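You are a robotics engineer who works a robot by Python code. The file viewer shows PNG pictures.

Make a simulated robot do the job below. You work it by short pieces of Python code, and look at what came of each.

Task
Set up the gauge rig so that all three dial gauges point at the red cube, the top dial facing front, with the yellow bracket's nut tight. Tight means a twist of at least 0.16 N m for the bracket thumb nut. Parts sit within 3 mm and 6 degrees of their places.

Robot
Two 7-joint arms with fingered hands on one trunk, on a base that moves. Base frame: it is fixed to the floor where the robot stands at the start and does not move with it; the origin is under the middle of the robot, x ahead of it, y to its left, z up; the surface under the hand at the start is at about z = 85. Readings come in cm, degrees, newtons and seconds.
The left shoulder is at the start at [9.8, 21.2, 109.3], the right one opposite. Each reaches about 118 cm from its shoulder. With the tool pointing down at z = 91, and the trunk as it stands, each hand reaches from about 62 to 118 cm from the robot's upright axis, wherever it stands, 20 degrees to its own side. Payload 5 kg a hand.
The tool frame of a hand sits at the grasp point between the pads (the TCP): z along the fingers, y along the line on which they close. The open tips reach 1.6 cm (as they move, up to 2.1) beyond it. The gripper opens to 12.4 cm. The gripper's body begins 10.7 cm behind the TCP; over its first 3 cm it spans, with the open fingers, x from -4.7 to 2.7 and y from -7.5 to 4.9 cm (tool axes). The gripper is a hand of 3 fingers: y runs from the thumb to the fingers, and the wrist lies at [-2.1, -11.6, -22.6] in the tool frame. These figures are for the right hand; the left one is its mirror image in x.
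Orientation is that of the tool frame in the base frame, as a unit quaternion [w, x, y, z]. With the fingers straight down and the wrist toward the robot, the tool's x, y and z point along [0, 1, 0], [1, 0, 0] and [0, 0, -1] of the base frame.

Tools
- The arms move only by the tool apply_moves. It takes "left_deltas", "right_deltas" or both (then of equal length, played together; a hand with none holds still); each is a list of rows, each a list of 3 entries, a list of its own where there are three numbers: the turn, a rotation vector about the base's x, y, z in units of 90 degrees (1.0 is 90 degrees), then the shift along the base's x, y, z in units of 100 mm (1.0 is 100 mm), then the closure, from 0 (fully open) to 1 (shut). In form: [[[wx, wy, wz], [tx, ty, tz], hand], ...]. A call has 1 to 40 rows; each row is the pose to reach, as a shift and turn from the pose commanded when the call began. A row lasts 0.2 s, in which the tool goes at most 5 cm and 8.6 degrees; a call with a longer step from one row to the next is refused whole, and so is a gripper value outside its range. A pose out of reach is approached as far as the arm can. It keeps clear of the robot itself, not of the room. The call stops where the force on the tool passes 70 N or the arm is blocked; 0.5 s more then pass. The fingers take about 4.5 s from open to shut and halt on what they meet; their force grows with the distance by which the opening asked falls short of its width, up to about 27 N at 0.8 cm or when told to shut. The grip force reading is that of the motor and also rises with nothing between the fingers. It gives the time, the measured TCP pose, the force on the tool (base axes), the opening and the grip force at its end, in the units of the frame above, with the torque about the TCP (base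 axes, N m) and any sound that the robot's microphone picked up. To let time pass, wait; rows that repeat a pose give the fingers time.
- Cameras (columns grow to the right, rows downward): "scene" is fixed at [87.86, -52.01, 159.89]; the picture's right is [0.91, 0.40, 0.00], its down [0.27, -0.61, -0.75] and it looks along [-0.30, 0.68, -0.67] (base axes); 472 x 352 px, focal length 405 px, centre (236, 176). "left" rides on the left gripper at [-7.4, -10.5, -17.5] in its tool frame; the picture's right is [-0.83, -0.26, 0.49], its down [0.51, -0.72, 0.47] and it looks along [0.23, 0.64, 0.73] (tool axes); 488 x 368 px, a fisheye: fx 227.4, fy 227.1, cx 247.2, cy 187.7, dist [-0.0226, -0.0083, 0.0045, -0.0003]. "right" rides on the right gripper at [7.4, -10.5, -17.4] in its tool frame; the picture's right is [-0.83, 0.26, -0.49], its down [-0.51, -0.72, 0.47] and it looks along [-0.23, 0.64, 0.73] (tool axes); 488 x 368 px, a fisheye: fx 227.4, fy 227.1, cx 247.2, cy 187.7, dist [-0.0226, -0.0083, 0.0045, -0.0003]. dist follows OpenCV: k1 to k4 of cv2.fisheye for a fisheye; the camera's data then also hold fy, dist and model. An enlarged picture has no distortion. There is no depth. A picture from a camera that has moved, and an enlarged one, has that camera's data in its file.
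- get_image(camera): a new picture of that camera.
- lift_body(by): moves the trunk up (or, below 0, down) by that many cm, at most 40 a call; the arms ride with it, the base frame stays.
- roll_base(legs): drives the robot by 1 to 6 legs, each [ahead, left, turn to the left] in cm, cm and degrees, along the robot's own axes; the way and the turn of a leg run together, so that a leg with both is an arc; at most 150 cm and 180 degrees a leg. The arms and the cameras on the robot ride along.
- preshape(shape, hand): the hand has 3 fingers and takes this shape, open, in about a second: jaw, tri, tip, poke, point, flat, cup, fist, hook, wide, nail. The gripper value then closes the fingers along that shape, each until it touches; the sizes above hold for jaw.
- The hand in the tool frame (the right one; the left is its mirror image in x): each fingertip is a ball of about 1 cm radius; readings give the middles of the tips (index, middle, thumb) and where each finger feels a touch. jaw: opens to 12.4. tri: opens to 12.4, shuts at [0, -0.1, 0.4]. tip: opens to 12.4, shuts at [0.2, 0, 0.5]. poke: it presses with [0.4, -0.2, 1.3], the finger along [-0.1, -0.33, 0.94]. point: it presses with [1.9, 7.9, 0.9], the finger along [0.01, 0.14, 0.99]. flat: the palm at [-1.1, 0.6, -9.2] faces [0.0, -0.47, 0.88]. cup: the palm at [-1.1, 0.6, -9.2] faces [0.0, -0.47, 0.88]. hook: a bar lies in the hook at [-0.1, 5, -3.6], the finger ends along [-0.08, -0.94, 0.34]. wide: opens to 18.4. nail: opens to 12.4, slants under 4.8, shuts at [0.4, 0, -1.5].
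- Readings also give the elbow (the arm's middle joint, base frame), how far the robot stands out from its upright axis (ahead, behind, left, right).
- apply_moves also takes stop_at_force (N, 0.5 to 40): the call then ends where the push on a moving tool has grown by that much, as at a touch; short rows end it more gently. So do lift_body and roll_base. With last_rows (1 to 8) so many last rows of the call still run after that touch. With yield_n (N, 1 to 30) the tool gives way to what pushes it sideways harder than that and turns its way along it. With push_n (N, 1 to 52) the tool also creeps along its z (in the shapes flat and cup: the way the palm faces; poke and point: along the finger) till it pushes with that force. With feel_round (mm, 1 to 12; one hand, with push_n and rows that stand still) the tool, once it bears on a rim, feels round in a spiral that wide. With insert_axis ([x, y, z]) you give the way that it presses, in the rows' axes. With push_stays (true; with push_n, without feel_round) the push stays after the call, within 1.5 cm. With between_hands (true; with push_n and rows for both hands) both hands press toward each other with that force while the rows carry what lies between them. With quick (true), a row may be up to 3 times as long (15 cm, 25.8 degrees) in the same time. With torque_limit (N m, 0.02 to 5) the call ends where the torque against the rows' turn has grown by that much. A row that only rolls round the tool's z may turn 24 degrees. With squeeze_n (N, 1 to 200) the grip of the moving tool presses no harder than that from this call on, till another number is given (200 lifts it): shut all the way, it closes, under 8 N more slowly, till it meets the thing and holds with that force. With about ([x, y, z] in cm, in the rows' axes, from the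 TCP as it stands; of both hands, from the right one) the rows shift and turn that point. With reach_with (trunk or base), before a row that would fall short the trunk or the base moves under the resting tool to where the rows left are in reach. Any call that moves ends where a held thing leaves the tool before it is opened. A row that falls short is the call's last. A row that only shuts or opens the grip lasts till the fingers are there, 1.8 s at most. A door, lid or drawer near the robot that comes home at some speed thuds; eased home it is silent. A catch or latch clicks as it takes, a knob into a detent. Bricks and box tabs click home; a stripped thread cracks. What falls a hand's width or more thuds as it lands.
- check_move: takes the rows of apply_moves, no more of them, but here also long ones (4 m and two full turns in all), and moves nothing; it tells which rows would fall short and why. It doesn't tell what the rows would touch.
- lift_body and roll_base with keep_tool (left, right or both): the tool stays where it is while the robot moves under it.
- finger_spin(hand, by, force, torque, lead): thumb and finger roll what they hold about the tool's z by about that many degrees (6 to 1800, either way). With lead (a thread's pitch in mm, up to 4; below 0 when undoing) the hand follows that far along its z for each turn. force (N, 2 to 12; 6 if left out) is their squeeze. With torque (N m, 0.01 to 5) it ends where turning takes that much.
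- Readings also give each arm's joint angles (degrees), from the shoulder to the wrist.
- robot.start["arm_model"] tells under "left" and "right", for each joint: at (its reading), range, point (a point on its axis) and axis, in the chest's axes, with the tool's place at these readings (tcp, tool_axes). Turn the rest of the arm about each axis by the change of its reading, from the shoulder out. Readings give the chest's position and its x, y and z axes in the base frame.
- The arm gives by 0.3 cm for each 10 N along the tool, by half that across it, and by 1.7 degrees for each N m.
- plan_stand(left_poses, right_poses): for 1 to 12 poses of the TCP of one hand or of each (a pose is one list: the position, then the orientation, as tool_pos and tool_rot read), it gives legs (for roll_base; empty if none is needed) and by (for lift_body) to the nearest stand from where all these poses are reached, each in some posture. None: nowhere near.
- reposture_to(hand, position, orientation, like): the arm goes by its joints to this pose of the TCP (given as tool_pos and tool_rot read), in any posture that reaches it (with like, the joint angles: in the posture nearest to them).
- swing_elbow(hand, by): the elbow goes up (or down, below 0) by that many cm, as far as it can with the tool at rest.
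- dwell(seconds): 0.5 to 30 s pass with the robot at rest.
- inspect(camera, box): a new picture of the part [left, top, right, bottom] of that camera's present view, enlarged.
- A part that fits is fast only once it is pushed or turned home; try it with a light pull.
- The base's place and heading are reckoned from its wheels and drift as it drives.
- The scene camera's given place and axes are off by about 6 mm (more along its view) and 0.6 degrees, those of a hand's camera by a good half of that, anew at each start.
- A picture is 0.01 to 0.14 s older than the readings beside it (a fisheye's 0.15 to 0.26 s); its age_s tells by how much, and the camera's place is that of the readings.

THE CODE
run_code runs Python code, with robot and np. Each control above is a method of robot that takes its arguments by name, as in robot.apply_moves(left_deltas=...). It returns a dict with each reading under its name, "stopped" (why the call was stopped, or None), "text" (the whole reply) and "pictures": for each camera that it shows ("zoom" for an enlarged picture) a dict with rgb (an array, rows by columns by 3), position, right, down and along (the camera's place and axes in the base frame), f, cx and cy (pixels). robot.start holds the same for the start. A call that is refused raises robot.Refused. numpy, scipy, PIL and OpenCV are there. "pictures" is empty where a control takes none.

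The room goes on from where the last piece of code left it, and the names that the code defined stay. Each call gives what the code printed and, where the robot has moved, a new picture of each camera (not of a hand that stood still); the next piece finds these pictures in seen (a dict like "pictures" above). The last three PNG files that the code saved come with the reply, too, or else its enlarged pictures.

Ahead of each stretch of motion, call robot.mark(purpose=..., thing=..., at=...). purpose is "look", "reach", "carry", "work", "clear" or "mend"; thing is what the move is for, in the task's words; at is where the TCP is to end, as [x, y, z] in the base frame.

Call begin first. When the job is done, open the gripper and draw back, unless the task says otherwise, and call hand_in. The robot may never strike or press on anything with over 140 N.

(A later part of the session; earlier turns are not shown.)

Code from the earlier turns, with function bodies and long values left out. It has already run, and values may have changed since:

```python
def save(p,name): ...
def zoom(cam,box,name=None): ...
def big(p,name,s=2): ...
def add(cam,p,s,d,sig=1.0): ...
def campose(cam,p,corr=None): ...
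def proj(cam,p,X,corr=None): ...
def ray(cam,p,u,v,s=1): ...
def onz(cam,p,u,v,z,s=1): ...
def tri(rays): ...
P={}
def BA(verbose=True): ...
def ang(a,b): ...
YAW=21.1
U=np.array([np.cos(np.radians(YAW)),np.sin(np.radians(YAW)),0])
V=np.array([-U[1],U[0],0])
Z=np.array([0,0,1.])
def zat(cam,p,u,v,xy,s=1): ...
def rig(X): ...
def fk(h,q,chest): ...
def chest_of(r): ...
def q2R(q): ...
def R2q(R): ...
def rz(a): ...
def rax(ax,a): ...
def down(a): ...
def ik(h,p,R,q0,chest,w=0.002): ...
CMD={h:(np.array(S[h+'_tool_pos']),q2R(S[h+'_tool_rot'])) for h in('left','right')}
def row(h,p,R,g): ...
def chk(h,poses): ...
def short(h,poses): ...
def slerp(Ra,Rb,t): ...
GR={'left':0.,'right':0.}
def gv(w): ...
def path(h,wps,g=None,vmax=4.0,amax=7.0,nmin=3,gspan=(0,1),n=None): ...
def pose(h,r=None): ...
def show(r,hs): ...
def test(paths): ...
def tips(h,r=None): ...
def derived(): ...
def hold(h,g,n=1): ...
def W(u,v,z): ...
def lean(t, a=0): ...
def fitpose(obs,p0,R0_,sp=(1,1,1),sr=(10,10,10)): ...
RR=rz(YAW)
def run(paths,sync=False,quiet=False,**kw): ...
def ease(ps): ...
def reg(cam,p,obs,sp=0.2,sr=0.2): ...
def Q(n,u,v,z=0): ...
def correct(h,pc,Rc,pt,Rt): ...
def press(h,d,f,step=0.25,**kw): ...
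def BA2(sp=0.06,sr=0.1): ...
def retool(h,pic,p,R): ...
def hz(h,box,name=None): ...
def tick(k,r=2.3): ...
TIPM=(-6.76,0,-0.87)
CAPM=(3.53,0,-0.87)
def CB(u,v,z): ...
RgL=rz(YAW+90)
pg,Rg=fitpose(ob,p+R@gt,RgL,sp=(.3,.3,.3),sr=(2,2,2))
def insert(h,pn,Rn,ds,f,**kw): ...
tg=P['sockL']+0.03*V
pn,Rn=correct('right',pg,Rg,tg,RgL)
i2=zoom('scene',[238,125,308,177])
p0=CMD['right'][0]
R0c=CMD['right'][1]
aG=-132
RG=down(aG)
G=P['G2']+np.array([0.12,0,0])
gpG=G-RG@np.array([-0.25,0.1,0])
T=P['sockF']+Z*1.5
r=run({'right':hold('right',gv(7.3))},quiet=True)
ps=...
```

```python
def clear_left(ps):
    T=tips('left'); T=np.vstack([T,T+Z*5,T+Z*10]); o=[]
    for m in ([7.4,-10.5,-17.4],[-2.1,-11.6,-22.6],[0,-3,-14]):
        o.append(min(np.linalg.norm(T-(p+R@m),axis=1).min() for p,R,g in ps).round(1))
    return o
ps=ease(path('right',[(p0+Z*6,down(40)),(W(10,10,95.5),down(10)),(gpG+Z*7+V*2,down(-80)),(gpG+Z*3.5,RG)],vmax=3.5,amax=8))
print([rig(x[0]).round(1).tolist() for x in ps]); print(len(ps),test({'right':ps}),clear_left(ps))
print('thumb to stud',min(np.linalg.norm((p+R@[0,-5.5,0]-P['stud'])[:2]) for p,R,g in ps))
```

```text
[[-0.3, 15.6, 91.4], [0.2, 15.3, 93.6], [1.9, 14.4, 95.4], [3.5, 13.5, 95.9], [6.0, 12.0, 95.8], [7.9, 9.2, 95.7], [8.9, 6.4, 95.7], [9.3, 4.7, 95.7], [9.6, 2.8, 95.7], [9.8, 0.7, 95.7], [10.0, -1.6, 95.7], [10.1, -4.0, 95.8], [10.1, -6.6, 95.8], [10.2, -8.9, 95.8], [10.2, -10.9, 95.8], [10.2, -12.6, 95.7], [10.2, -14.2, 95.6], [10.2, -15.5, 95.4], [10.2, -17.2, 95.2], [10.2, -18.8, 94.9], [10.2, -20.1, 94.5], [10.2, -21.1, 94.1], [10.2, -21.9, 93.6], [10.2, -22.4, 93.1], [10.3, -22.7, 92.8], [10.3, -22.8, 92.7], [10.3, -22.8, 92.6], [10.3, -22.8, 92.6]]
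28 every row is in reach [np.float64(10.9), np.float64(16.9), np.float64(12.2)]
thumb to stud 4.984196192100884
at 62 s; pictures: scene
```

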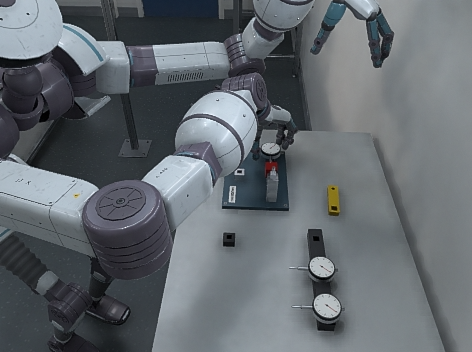

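```python
robot.mark(purpose='reach',thing='dial gauge',at=list(gpG))
r=run({'right':ps})
h4=hz('right',[185,160,305,290],'h4.png')
h5=zoom('scene',[280,225,370,292]); big(h5,'h5.png')
print(proj('right',h4,G)*2, CMD['right'][0]-pose('right')[0])
```

```text
t 68.4 stopped: None
  right_tool_pos: [84.67, 1.73, 92.49]
  right_tool_rot: [-0.001, 0.983, -0.183, 0.001]
  right_force: [0.4, 0.7, 0.4]
  right_ft_torque: [0.03, 0.0, -0.02]
  right_opening: 7.3
  right_gripper_force: 0.0
  right_fingertips: [[0.86, 4.66, 0.54], [-1.64, 4.5, 0.53], [0.05, -4.78, 0.43]]
  right_joint angles: [143.2, -0.7, -118.3, 55.9, -72.0, 112.7, -21.4]
  right_elbow: [55.49, -17.43, 122.57]
  right joints allow a turn about the tool's z of: [200.0, -160.0]
  robot x, y, heading: [0.19, -0.09, 0.1]
  chest position: [8.04, -0.03, 110.82]
[457.46 565.46] [ 0.03 -0.01  0.11]
at 68 s; pictures: scene, right, h4.png, h5.png
```

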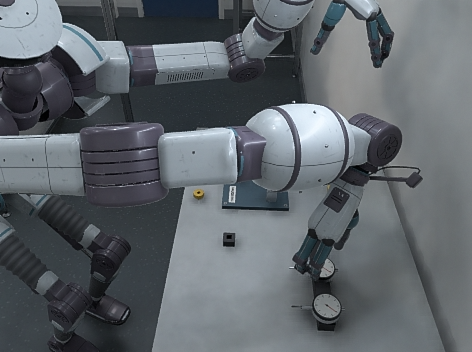

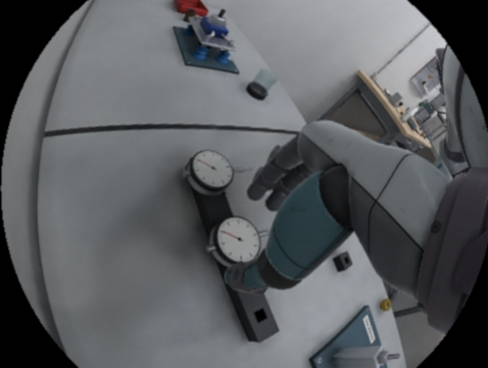

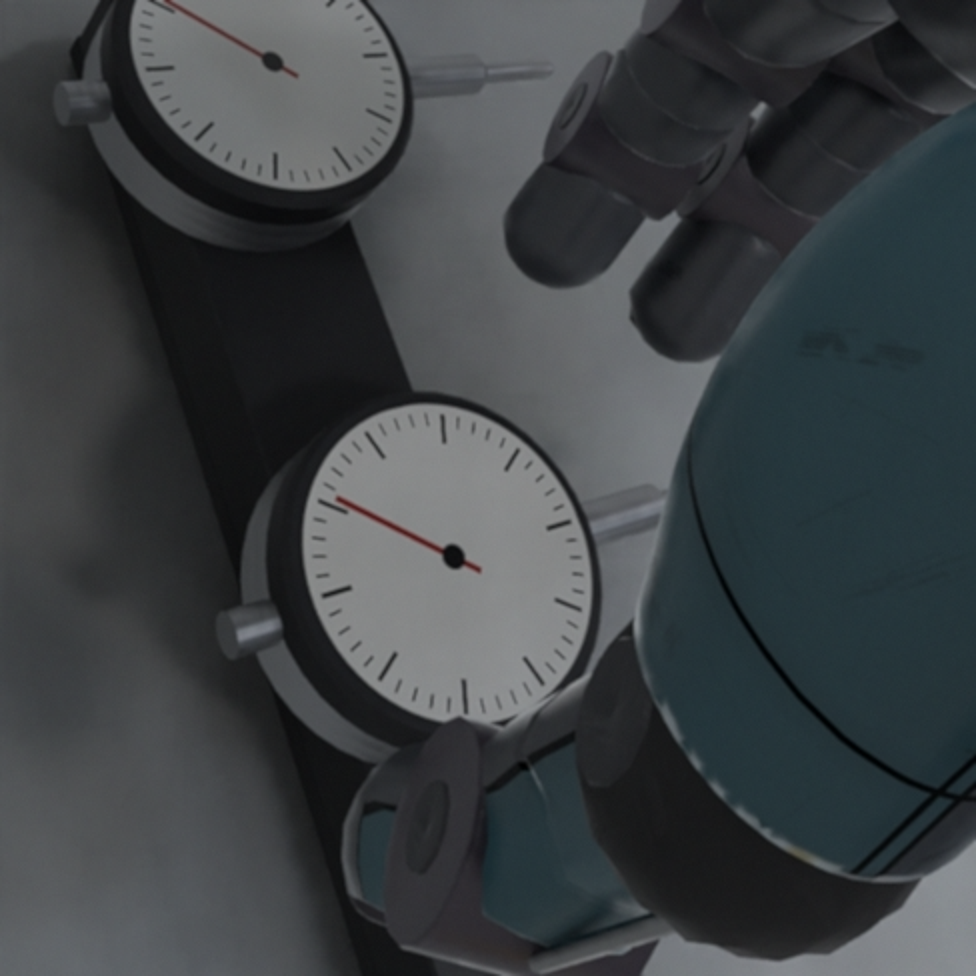

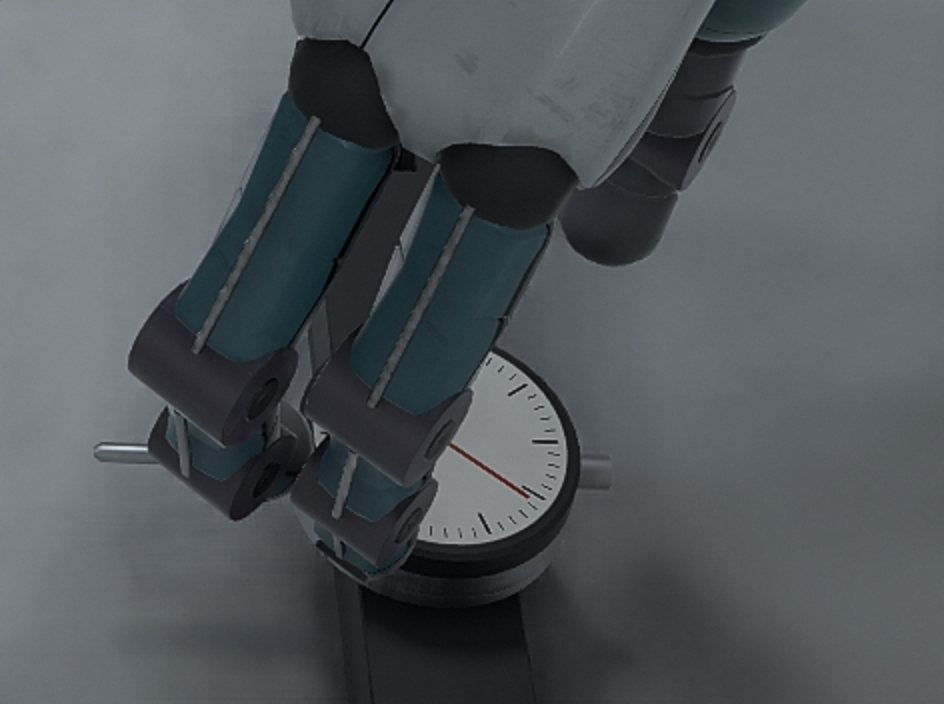

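```python
G=onz('right',h4,453.5,556,89.3,2); G3r=onz('right',h4,273,61,89.3,2); print(G,G3r)
gpG=G-RG@np.array([-0.25,0.1,0]); gpG[2]=89.17
ps=path('right',[(gpG,RG)],g=gv(7.0),vmax=1.3)
ps+=[(gpG,RG,1.0)]*2
r=run({'right':ps},squeeze_n=14)
h4=hz('right',[185,160,305,290],'h4.png')
```

```text
[84.5   1.57 89.3 ] [87.69 -6.76 89.3 ]
t 71.3 stopped: None
  right_tool_pos: [84.68, 1.83, 89.08]
  right_tool_rot: [-0.001, 0.983, -0.183, 0.0]
  right_force: [0.3, 0.2, -0.5]
  right_mean force: [0.43, 0.29, 0.26]
  right_ft_torque: [-0.01, 0.0, 0.04]
  right_opening: 4.83
  right_gripper_force: 14.1
  right_fingertips: [[0.88, 3.29, 0.46], [-1.56, 3.3, 0.37], [-0.03, -3.6, 0.33]]
  right_touch: [[0.8, 2.61, 0.43], [-1.32, 2.57, 0.38], [0.01, -2.81, 0.19]]
  right_joint angles: [140.9, -0.7, -118.7, 56.3, -73.0, 110.8, -20.5]
  right_elbow: [56.5, -17.63, 120.76]
  right joints allow a turn about the tool's z of: [190.0, -160.0]
  robot x, y, heading: [0.19, -0.09, 0.1]
  chest position: [8.04, -0.0, 110.82]
at 71 s; pictures: scene, right, h4.png
```

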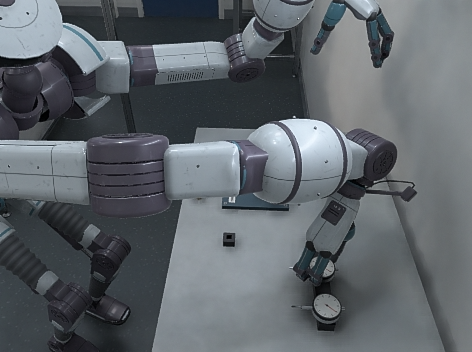

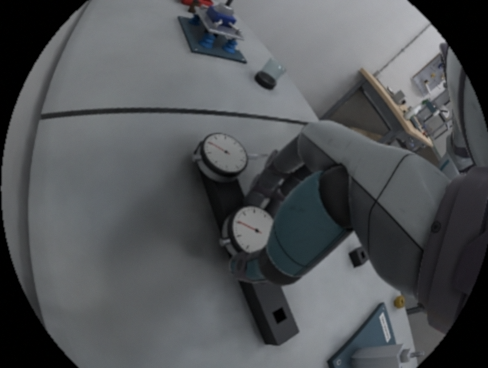

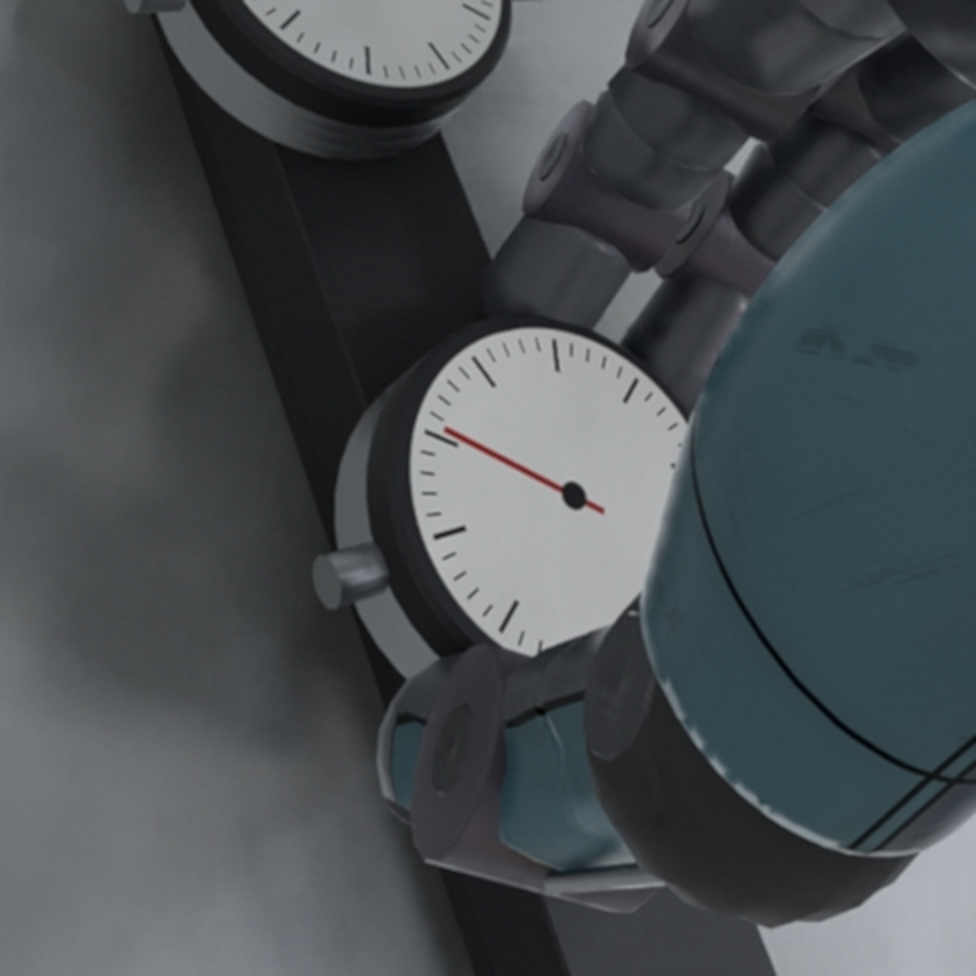

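```python
p,R=pose('right'); gt=R.T@(onz('right',h4,574,496,89.3,2)-p); print(gt)
RF_=down(aG+180)
seatF=P['sockF']+Z*1.85-RF_@gt
robot.mark(purpose='carry',thing='dial gauge',at=list(seatF))
p0=CMD['right'][0]
up=[(p0+Z*d,RG,1.0) for d in (0.3,0.9,1.7,2.7)]
save_=CMD['right']; CMD['right']=(up[-1][0],RG)
ps=up+ease(path('right',[(p0+Z*7,down(aG+5)),(W(-12,-12,96),down(aG+110)),(W(-11.5,6,96),down(aG+172)),(seatF+Z*2.3,RF_)],vmax=2.8,amax=7))[1:]
CMD['right']=save_
print([rig(x[0]).round(1).tolist() for x in ps]); tt=test({'right':ps}); print(len(ps),tt,clear_left(ps))
tipt=gt+R.T@(RR@TIPM)
dmin=min(np.linalg.norm((p_+R_@m-P['stud'])[:2]) for p_,R_,g in ps for m in (tipt,[-2.6,7.5,-3],[2,7,-3])); print('to stud',dmin)
if 'every' in tt and dmin>3.5:
    r=run({'right':ps})
    i1=hz('right',[185,150,335,300],'i1.png')
    i2=zoom('scene',[215,138,295,198]); big(i2,'i2.png')
    i3=zoom('left',[360,270,440,345]); big(i3,'i3.png')
```

```text
[-0.24  0.07 -0.22]
[[10.3, -23.0, 89.5], [10.3, -23.0, 90.1], [10.3, -23.0, 90.9], [10.3, -23.0, 91.9], [9.1, -22.4, 94.2], [6.9, -21.3, 95.3], [5.9, -20.8, 95.5], [5.3, -20.5, 95.7], [4.5, -20.1, 95.8], [3.6, -19.7, 95.9], [2.7, -19.2, 96.0], [1.6, -18.7, 96.0], [0.4, -18.1, 96.1], [-0.9, -17.5, 96.1], [-2.3, -16.7, 96.1], [-3.6, -16.0, 96.1], [-4.8, -15.2, 96.1], [-5.9, -14.4, 96.0], [-6.9, -13.5, 96.0], [-7.8, -12.7, 96.0], [-8.6, -11.8, 96.0], [-9.5, -10.7, 96.0], [-10.5, -9.0, 96.0], [-11.2, -7.3, 96.0], [-11.6, -5.5, 96.0], [-11.8, -3.6, 96.0], [-11.7, -1.7, 96.0], [-11.6, -0.1, 95.9], [-11.4, 1.2, 95.8], [-11.3, 2.3, 95.6], [-11.0, 3.5, 95.3], [-10.1, 5.8, 94.4], [-9.1, 6.9, 93.3], [-8.7, 7.2, 92.9], [-8.6, 7.3, 92.7], [-8.6, 7.3, 92.7]]
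36 every row is in reach [np.float64(23.2), np.float64(23.7), np.float64(25.7)]
to stud 3.6493688881800215
t 78.7 stopped: None
  right_tool_pos: [56.26, 23.11, 92.7]
  right_tool_rot: [-0.001, 0.184, 0.983, -0.002]
  right_force: [-0.2, -0.2, -1.7]
  right_ft_torque: [0.02, -0.03, 0.0]
  right_opening: 4.67
  right_gripper_force: 14.1
  right_fingertips: [[0.9, 3.27, 0.48], [-1.5, 3.23, 0.4], [-0.06, -3.63, 0.41]]
  right_touch: [[0.7, 2.41, 0.53], [-1.33, 2.48, 0.4], [0.03, -2.79, 0.39]]
  right_joint angles: [141.7, 17.5, -98.8, 115.2, -98.7, 48.3, -143.7]
  right_elbow: [54.54, -32.15, 121.94]
  right joints allow a turn about the tool's z of: [340.0, -10.0]
  robot x, y, heading: [0.19, -0.09, 0.1]
  chest position: [8.14, -0.04, 110.81]
at 79 s; pictures: scene, right, i1.png, i2.png, i3.png
```

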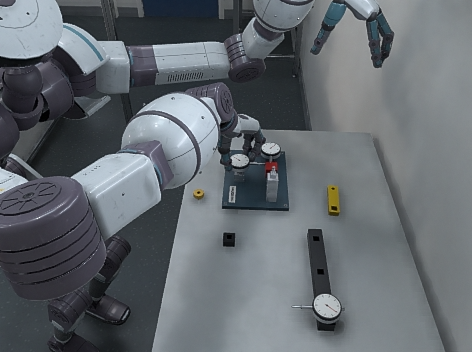

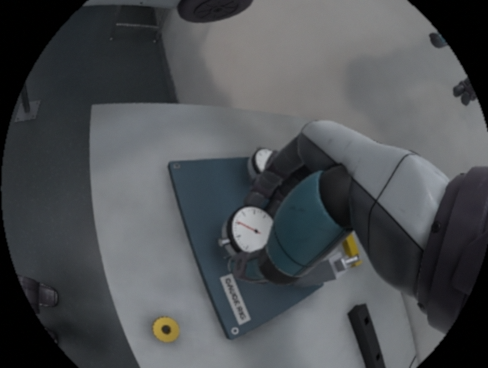

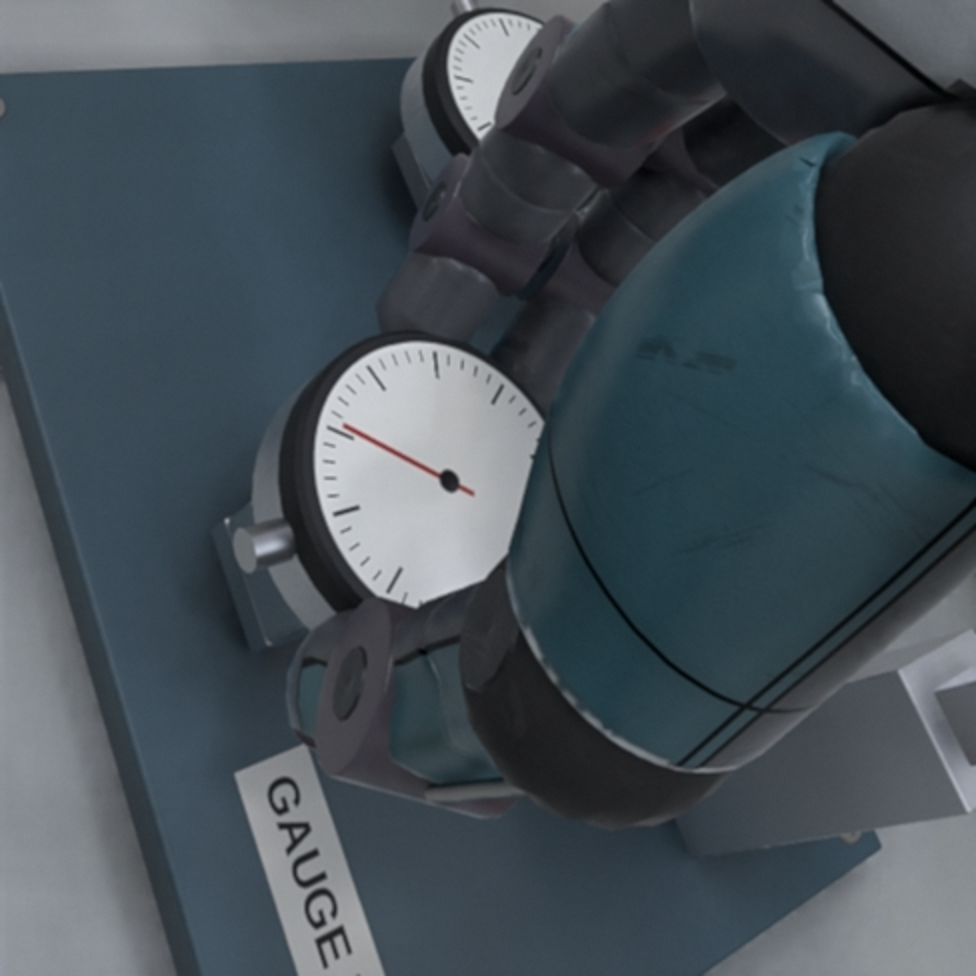

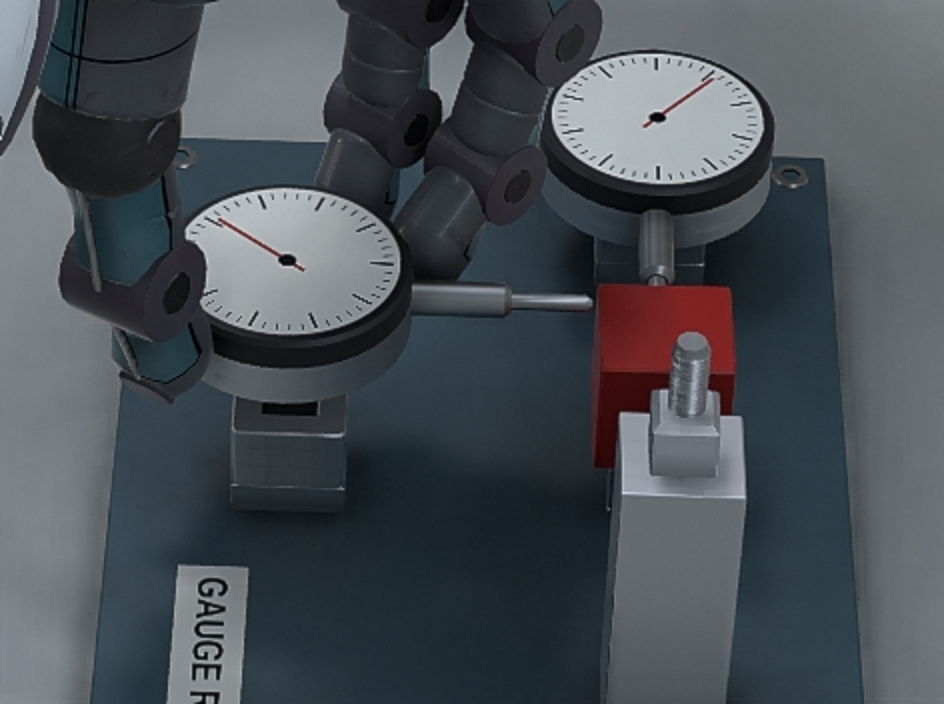

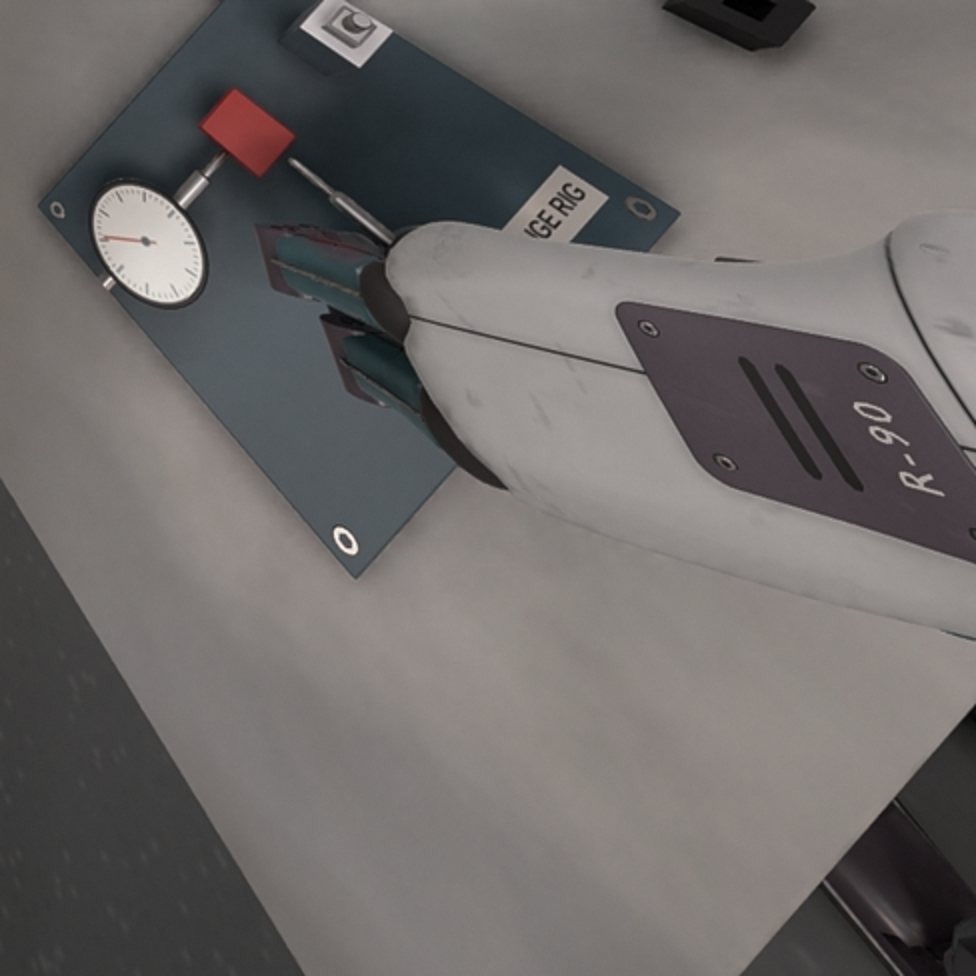

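```python
i1r=reg('right',i1,[(P['pFF'],(899,670)),(P['pNF'],(968,815)),(Q('post',-1.28,-1.28,-7.38),(695,857)),(Q('sockF',-1.3,1.3,-2.4),(211,530)),(Q('sockF',-1.3,-1.3,-2.4),(251,653))])
i3r=reg('left',i3,[(CB(1,-1,1),(235,88)),(CB(-1,-1,1),(297,134)),(CB(-1,1,1),(261,178)),(CB(1,1,1),(200,126)),(P['sFB'],(57,210)),(P['sFF'],(345,541)),(P['sNF'],(640,208)),(P['stud'],(361,20))])
i2r=reg('scene',i2,[(P['stud'],(692,343)),(P['sFB'],(790,175)),(Q('sockF',-.64,-.64),(262,414)),(Q('sockF',.64,-.64),(318,416)),(CB(-1,1,1),(597,284)),(CB(1,1,1),(731,287))])
ob=[('right',i1r,m,uv) for m,uv in [((0,0,0),(449,481)),(tick(0),(334,514)),(tick(-1),(328,426)),(tick(-2),(368,366)),(tick(-3),(435,352)),(tick(-4),(504,384)),(tick(1),(388,592)),(CAPM,(245,550))]]
ob+=[('scene',i2r,m,uv) for m,uv in [((0,0,0),(287.5,260)),(tick(5),(391,264)),(tick(-4),(374,224)),(tick(-3),(323,198)),(tick(-2),(260,195)),(tick(2),(251,326)),(tick(3),(315,328)),(tick(4),(369,304)),(TIPM,(593,303))]]
ob+=[('left',i3r,TIPM,(290,159))]
p,R=pose('right'); RgF=rz(YAW+180)
pg,Rg=fitpose(ob,p+R@gt,RgF,sp=(.3,.3,.3),sr=(2,2,2))
print(rig(pg)-rig(P['sockF']),'peg',rig(pg+Rg@[0,0,-3.3])-rig(P['sockF']),'tip',rig(pg+Rg@TIPM)-rig(CB(-1,0,1)))
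```

```text
reg [ 0.11 -0.22  0.06 -0.03  0.19 -0.1 ] rms px 1.58
reg [ 0.03 -0.06 -0.08  0.01 -0.11 -0.06] rms px 0.76
reg [-0.05 -0.05  0.05 -0.   -0.02 -0.04] rms px 0.48
fit d [ 0.01 -0.3   0.07  0.95  0.79 -0.36] rms px 1.56
[-0.12 -0.17  4.21] peg [-0.14 -0.11  0.91] tip [-0.2  -0.18  0.93]
at 79 s; pictures: none, as the robot has not moved
```

```python
tg=P['sockF']-0.02*U; tg[2]=pg[2]
pn,Rn=correct('right',pg,Rg,tg,RgF)
r=insert('right',pn,Rn,[0.3,0.7,1.0,1.3,1.6,1.9,2.15,2.35,2.55,2.7,2.8],6)
i1=hz('right',[185,150,335,300],'i1.png')
i2=zoom('scene',[215,138,295,198]); big(i2,'i2.png')
print(proj('scene',i2,P['sockF']+Z*1.8)*2,proj('scene',i2,P['sockL']+Z*1.8)*2)
```

```text
t 81.4 stopped: stopped in row 11 (right hand): the force on the tool changed by as much as was asked; the commanded pose now lies on the row's line, as far along as the tool got
  right_tool_pos: [56.17, 23.35, 90.36]
  right_tool_rot: [0.009, 0.179, 0.984, -0.007]
  right_force: [-0.3, 0.2, 1.2]
  right_ft_torque: [0.04, 0.0, 0.02]
  right_opening: 4.58
  right_gripper_force: 13.4
  right_fingertips: [[0.76, 3.16, 0.52], [-1.58, 3.19, 0.48], [-0.06, -3.63, 0.41]]
  right_touch: [[0.65, 2.64, 0.46], [-1.28, 2.49, 0.44], [-0.03, -2.76, 0.41]]
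  right_joint angles: [140.3, 16.7, -100.1, 115.4, -102.1, 48.1, -142.9]
  right_elbow: [55.07, -31.32, 120.8]
  right joints allow a turn about the tool's z of: [350.0, -10.0]
  robot x, y, heading: [0.19, -0.09, 0.1]
  chest position: [8.1, -0.08, 110.81]
  stopped in row 11 (right hand): the force on the tool changed by as much as was asked; the commanded pose now lies on the row's line, as far along as the tool got
[291.35 335.73] [657.6  117.85]
at 81 s; pictures: scene, right, i1.png, i2.png
```

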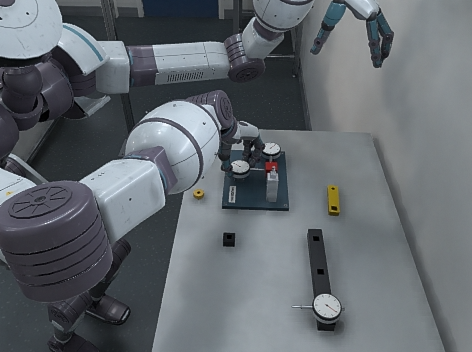

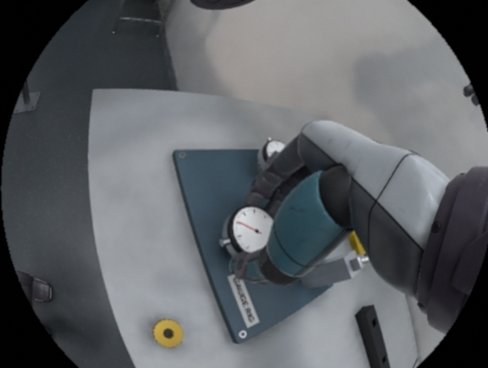

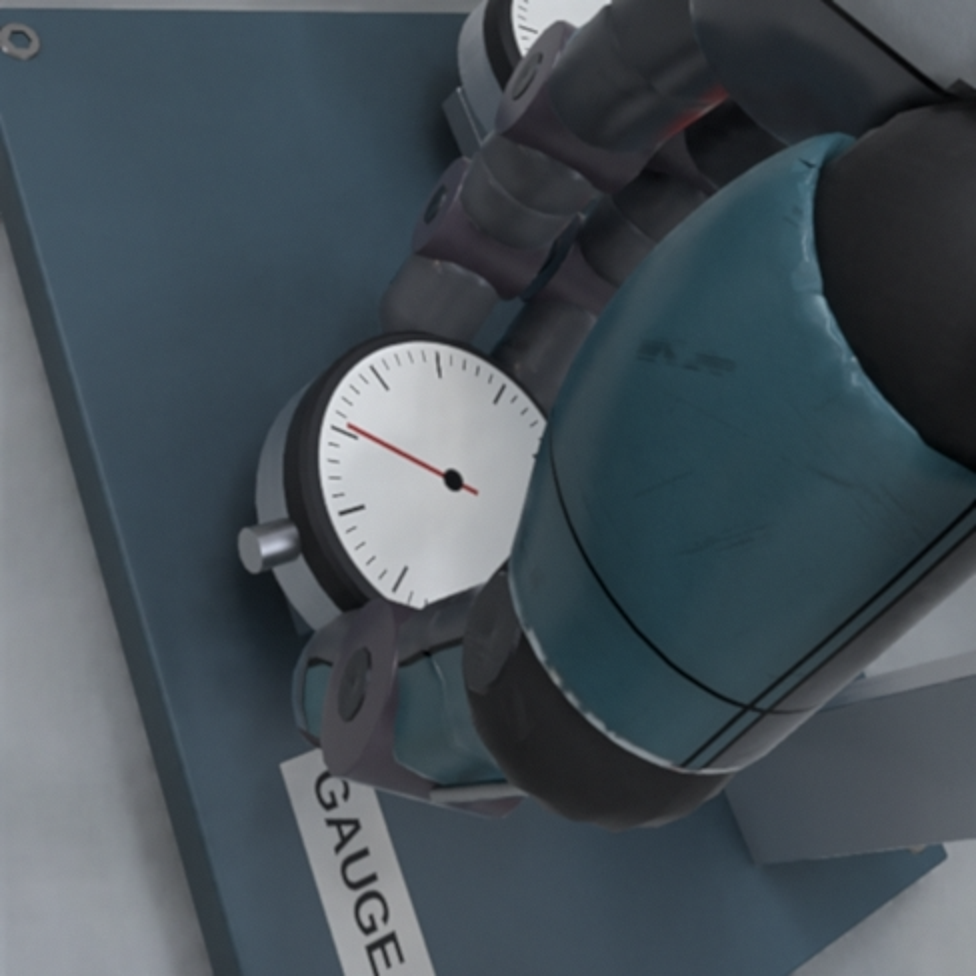

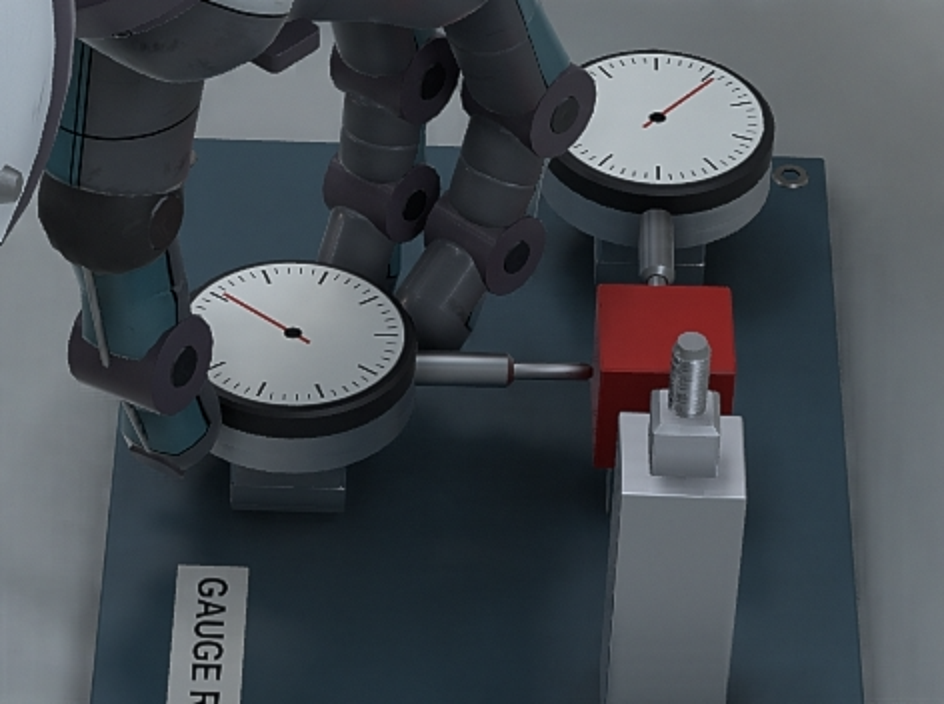

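```python
p0,R0c=CMD['right']
bd=P['bR']-P['bS']; bd[2]=0; bL=np.linalg.norm(bd); bd/=bL
aB=np.degrees(np.arctan2(bd[1],bd[0]))-90-YAW; print(aB,bL)
RBk=down(aB); RBk=rax(RBk[:,0],-1.5)@RBk; print('tip z',(RBk@[0.8,2.3,0.5])[2],(RBk@[0,-2.3,0.35])[2])
gpB=P['bS']+3.5*bd+0.3*bd; gpB[2]=86.6
op=hold('right',gv(7.3))
GR['right']=gv(7.3)
ps=ease(path('right',[(p0+Z*9,down(45)),(W(8,8,100),down(20)),(gpB+Z*10,RBk),(gpB+Z*3.2,RBk)],g=gv(4.4),gspan=(0.3,1),vmax=3.5,amax=8))
print([rig(x[0]).round(1).tolist() for x in ps]); tt=test({'right':ps}); cl=clear_left(ps); print(len(ps),tt,cl)
if 'every' in tt and min(cl)>7.5:
    robot.mark(purpose='clear',thing='dial gauge',at=list(p0+Z*6))
    r=run({'right':op},quiet=True); print(r['right_opening'])
    robot.mark(purpose='reach',thing='yellow bracket',at=list(gpB))
    r=run({'right':ps})
    j1=hz('right',[165,160,305,290],'j1.png')
    j2=zoom('scene',[295,168,371,225]); big(j2,'j2.png')
    print({k:(proj('right',j1,P[k])*2).round() for k in ['bR','bS']},CMD['right'][0]-pose('right')[0])
else: GR['right']=1.0
```

```text
-5.543905414621669 7.1578717910268335
tip z -0.43962168137967045 -0.4100870448495534
[[-8.4, 7.4, 91.5], [-8.1, 7.5, 93.6], [-6.8, 7.5, 96.7], [-4.5, 7.6, 98.7], [-1.4, 7.7, 99.6], [1.9, 7.7, 99.7], [5.2, 7.4, 99.6], [8.4, 6.6, 99.3], [11.2, 5.0, 98.6], [13.3, 3.2, 97.5], [14.6, 2.1, 96.0], [15.7, 1.1, 93.1], [15.9, 0.8, 90.9], [15.9, 0.8, 90.1], [16.0, 0.8, 89.8], [16.0, 0.8, 89.8]]
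16 every row is in reach [np.float64(9.6), np.float64(17.0), np.float64(12.9)]
7.14
t 86.2 stopped: None
  right_tool_pos: [81.43, 25.9, 89.67]
  right_tool_rot: [0.01, 0.606, 0.795, 0.011]
  right_force: [0.1, -0.6, -0.1]
  right_ft_torque: [-0.04, 0.0, 0.03]
  right_opening: 4.46
  right_gripper_force: 0.2
  right_fingertips: [[0.74, 3.09, 0.53], [-1.61, 3.19, 0.35], [-0.05, -3.11, 0.2]]
  right_joint angles: [141.7, 2.9, -107.9, 83.2, -110.1, 60.3, -104.8]
  right_elbow: [56.15, -20.17, 121.81]
  right joints allow a turn about the tool's z of: [100.0, -40.0]
  robot x, y, heading: [0.19, -0.09, 0.1]
  chest position: [8.12, -0.06, 110.8]
{'bR': array([356., 461.]), 'bS': array([711., 652.])} [ 0.09 -0.08  0.13]
at 86 s; pictures: scene, right, j1.png, j2.png
```

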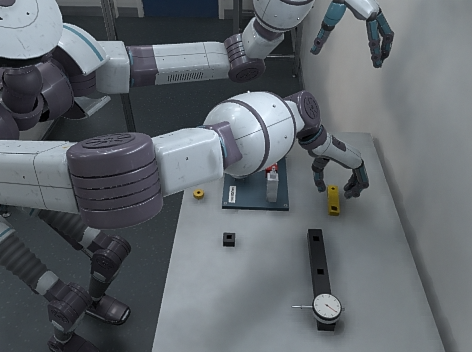

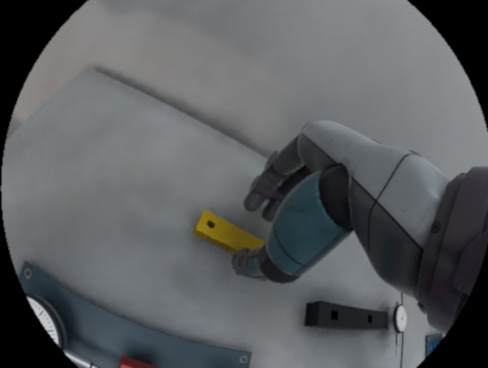

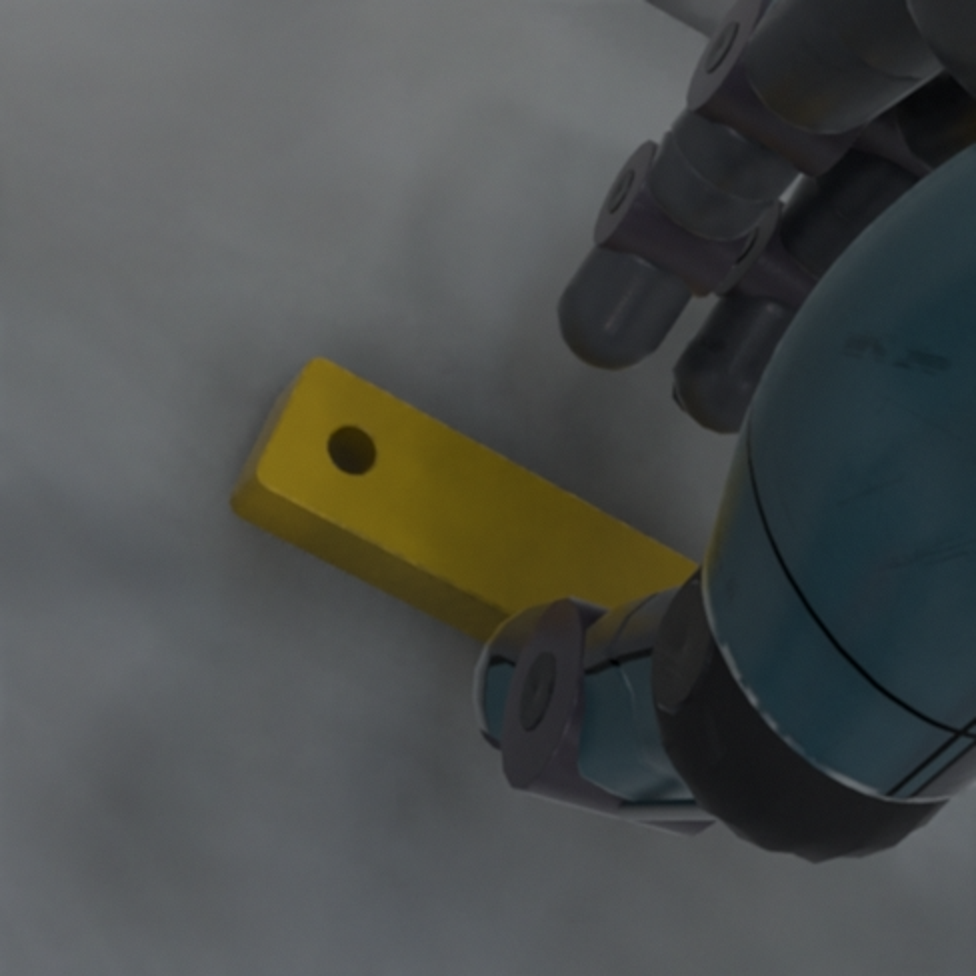

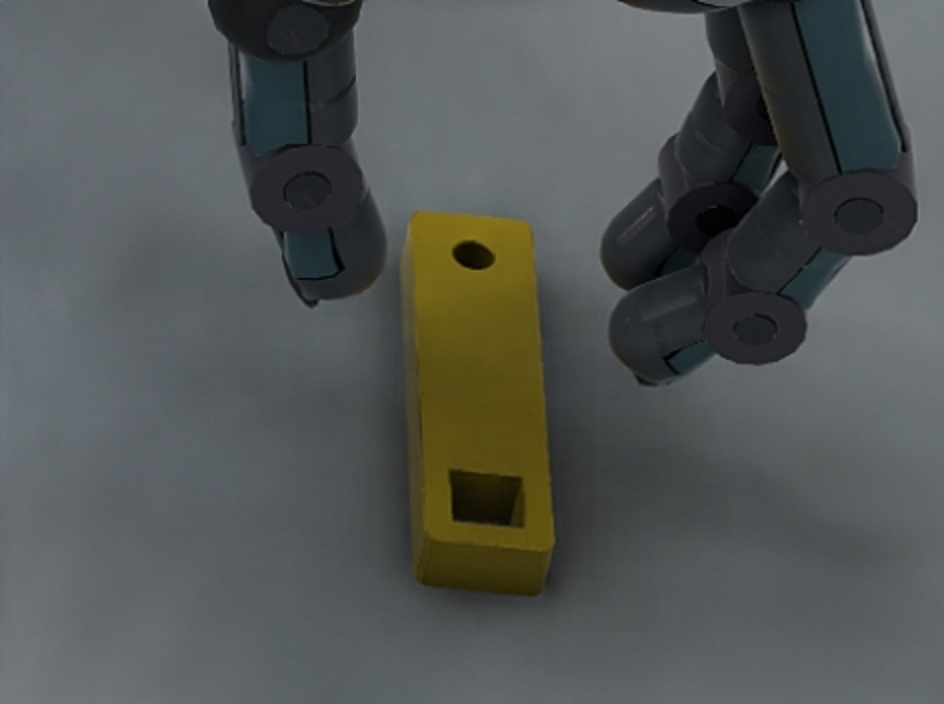

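```python
d=onz('right',j1,352,449,P['bR'][2],2)-P['bR']; print(d)
pn=CMD['right'][0]+0.7*d+np.array([0.05,-0.05,0])
r=insert('right',pn,RBk,[0.6,1.2,1.8,2.3,2.65,2.9,3.05,3.2,3.35,3.5],2.5)
j2=zoom('scene',[295,172,371,229]); big(j2,'j2.png')
```

```text
[0.11 0.18 0.  ]
t 88.6 stopped: stopped in row 9 (right hand): the force on the tool changed by as much as was asked; the commanded pose now lies on the row's line, as far along as the tool got
  right_tool_pos: [81.55, 25.95, 86.83]
  right_tool_rot: [0.009, 0.606, 0.796, 0.011]
  right_force: [1.1, 0.1, 0.6]
  right_ft_torque: [0.01, 0.05, 0.03]
  right_opening: 4.36
  right_gripper_force: 0.0
  right_fingertips: [[0.78, 3.14, 0.46], [-1.61, 3.19, 0.35], [0.04, -3.23, 0.43]]
  right_touch: [-, -, [0.55, -3.71, 1.61]]
  right_joint angles: [139.7, 2.5, -109.1, 82.9, -112.3, 59.2, -103.5]
  right_elbow: [56.48, -19.83, 120.19]
  right joints allow a turn about the tool's z of: [100.0, -40.0]
  robot x, y, heading: [0.19, -0.09, 0.1]
  chest position: [8.11, -0.07, 110.8]
  stopped in row 9 (right hand): the force on the tool changed by as much as was asked; the commanded pose now lies on the row's line, as far along as the tool got
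at 89 s; pictures: scene, right, j2.png
```

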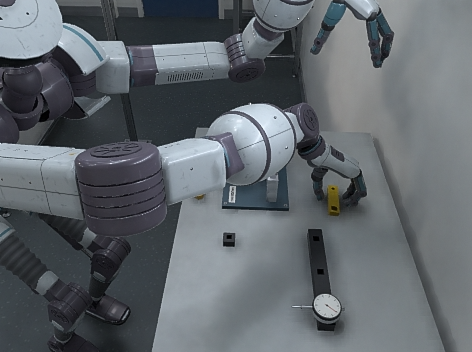

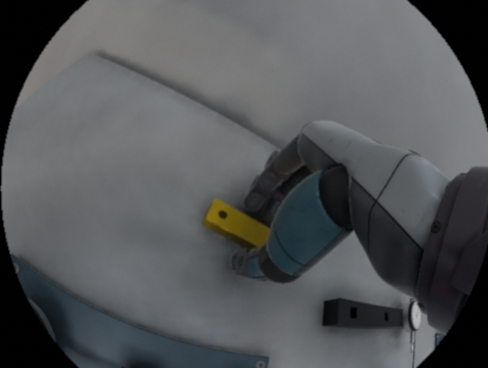

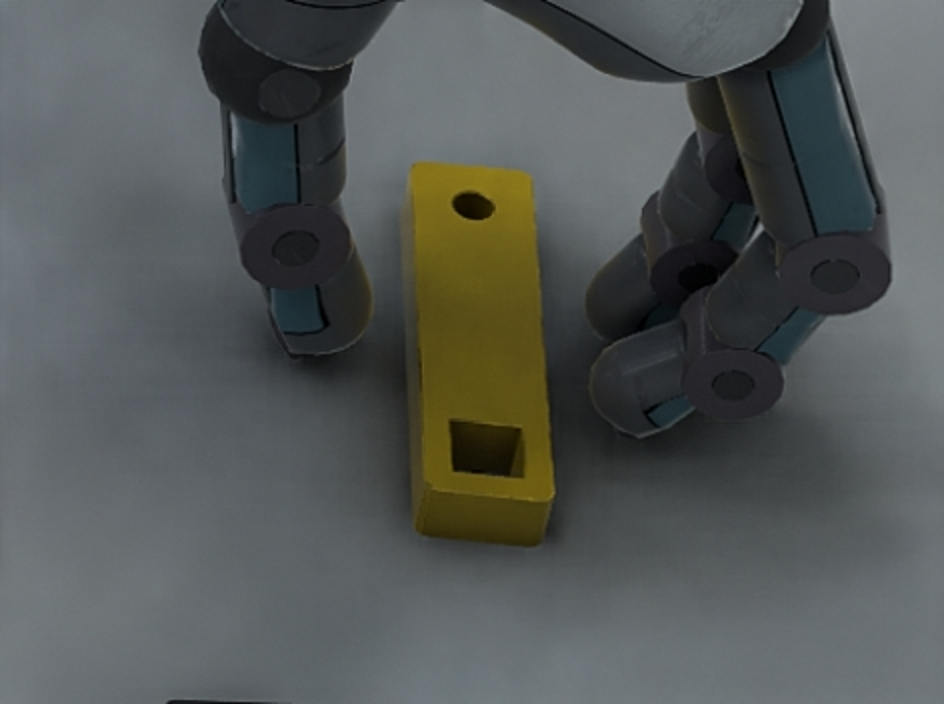

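```python
p0=CMD['right'][0]-Z*0.13
RBk2=rax(RBk[:,0],2.5)@RBk
r=run({'right':[(p0,RBk2,gv(4.0)),(p0,RBk2,1.0),(p0,RBk2,1.0)]},squeeze_n=11)
p,R=pose('right'); print([ (p+R@np.array(t))[2].round(2) if t is not None and not isinstance(t,str) else None for t in r['right_touch']], tips('right')[:,2])
j1=hz('right',[185,170,295,280],'j1.png')
j2=zoom('scene',[303,175,363,220]); big(j2,'j2.png')
```

```text
t 90.1 stopped: None
  right_tool_pos: [81.69, 26.08, 86.64]
  right_tool_rot: [-0.006, 0.606, 0.795, -0.005]
  right_force: [1.0, -0.9, 0.6]
  right_mean force: [0.17, 0.23, 1.01]
  right_ft_torque: [0.02, 0.0, -0.01]
  right_opening: 2.75
  right_gripper_force: 10.6
  right_fingertips: [[0.96, 2.28, 0.38], [-1.61, 2.4, 0.36], [0.02, -1.89, 0.24]]
  right_touch: [[0.82, 1.5, 0.48], [-1.61, 1.57, 0.45], [0.12, -1.12, 0.3]]
  right_joint angles: [139.2, 2.1, -108.4, 81.0, -109.0, 59.8, -106.6]
  right_elbow: [56.58, -19.44, 119.75]
  right joints allow a turn about the tool's z of: [90.0, -40.0]
  robot x, y, heading: [0.19, -0.09, 0.1]
  chest position: [8.11, -0.08, 110.8]
[np.float64(86.14), np.float64(86.16), np.float64(86.36)] [86.23 86.24 86.43]
at 90 s; pictures: scene, right, j1.png, j2.png
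```

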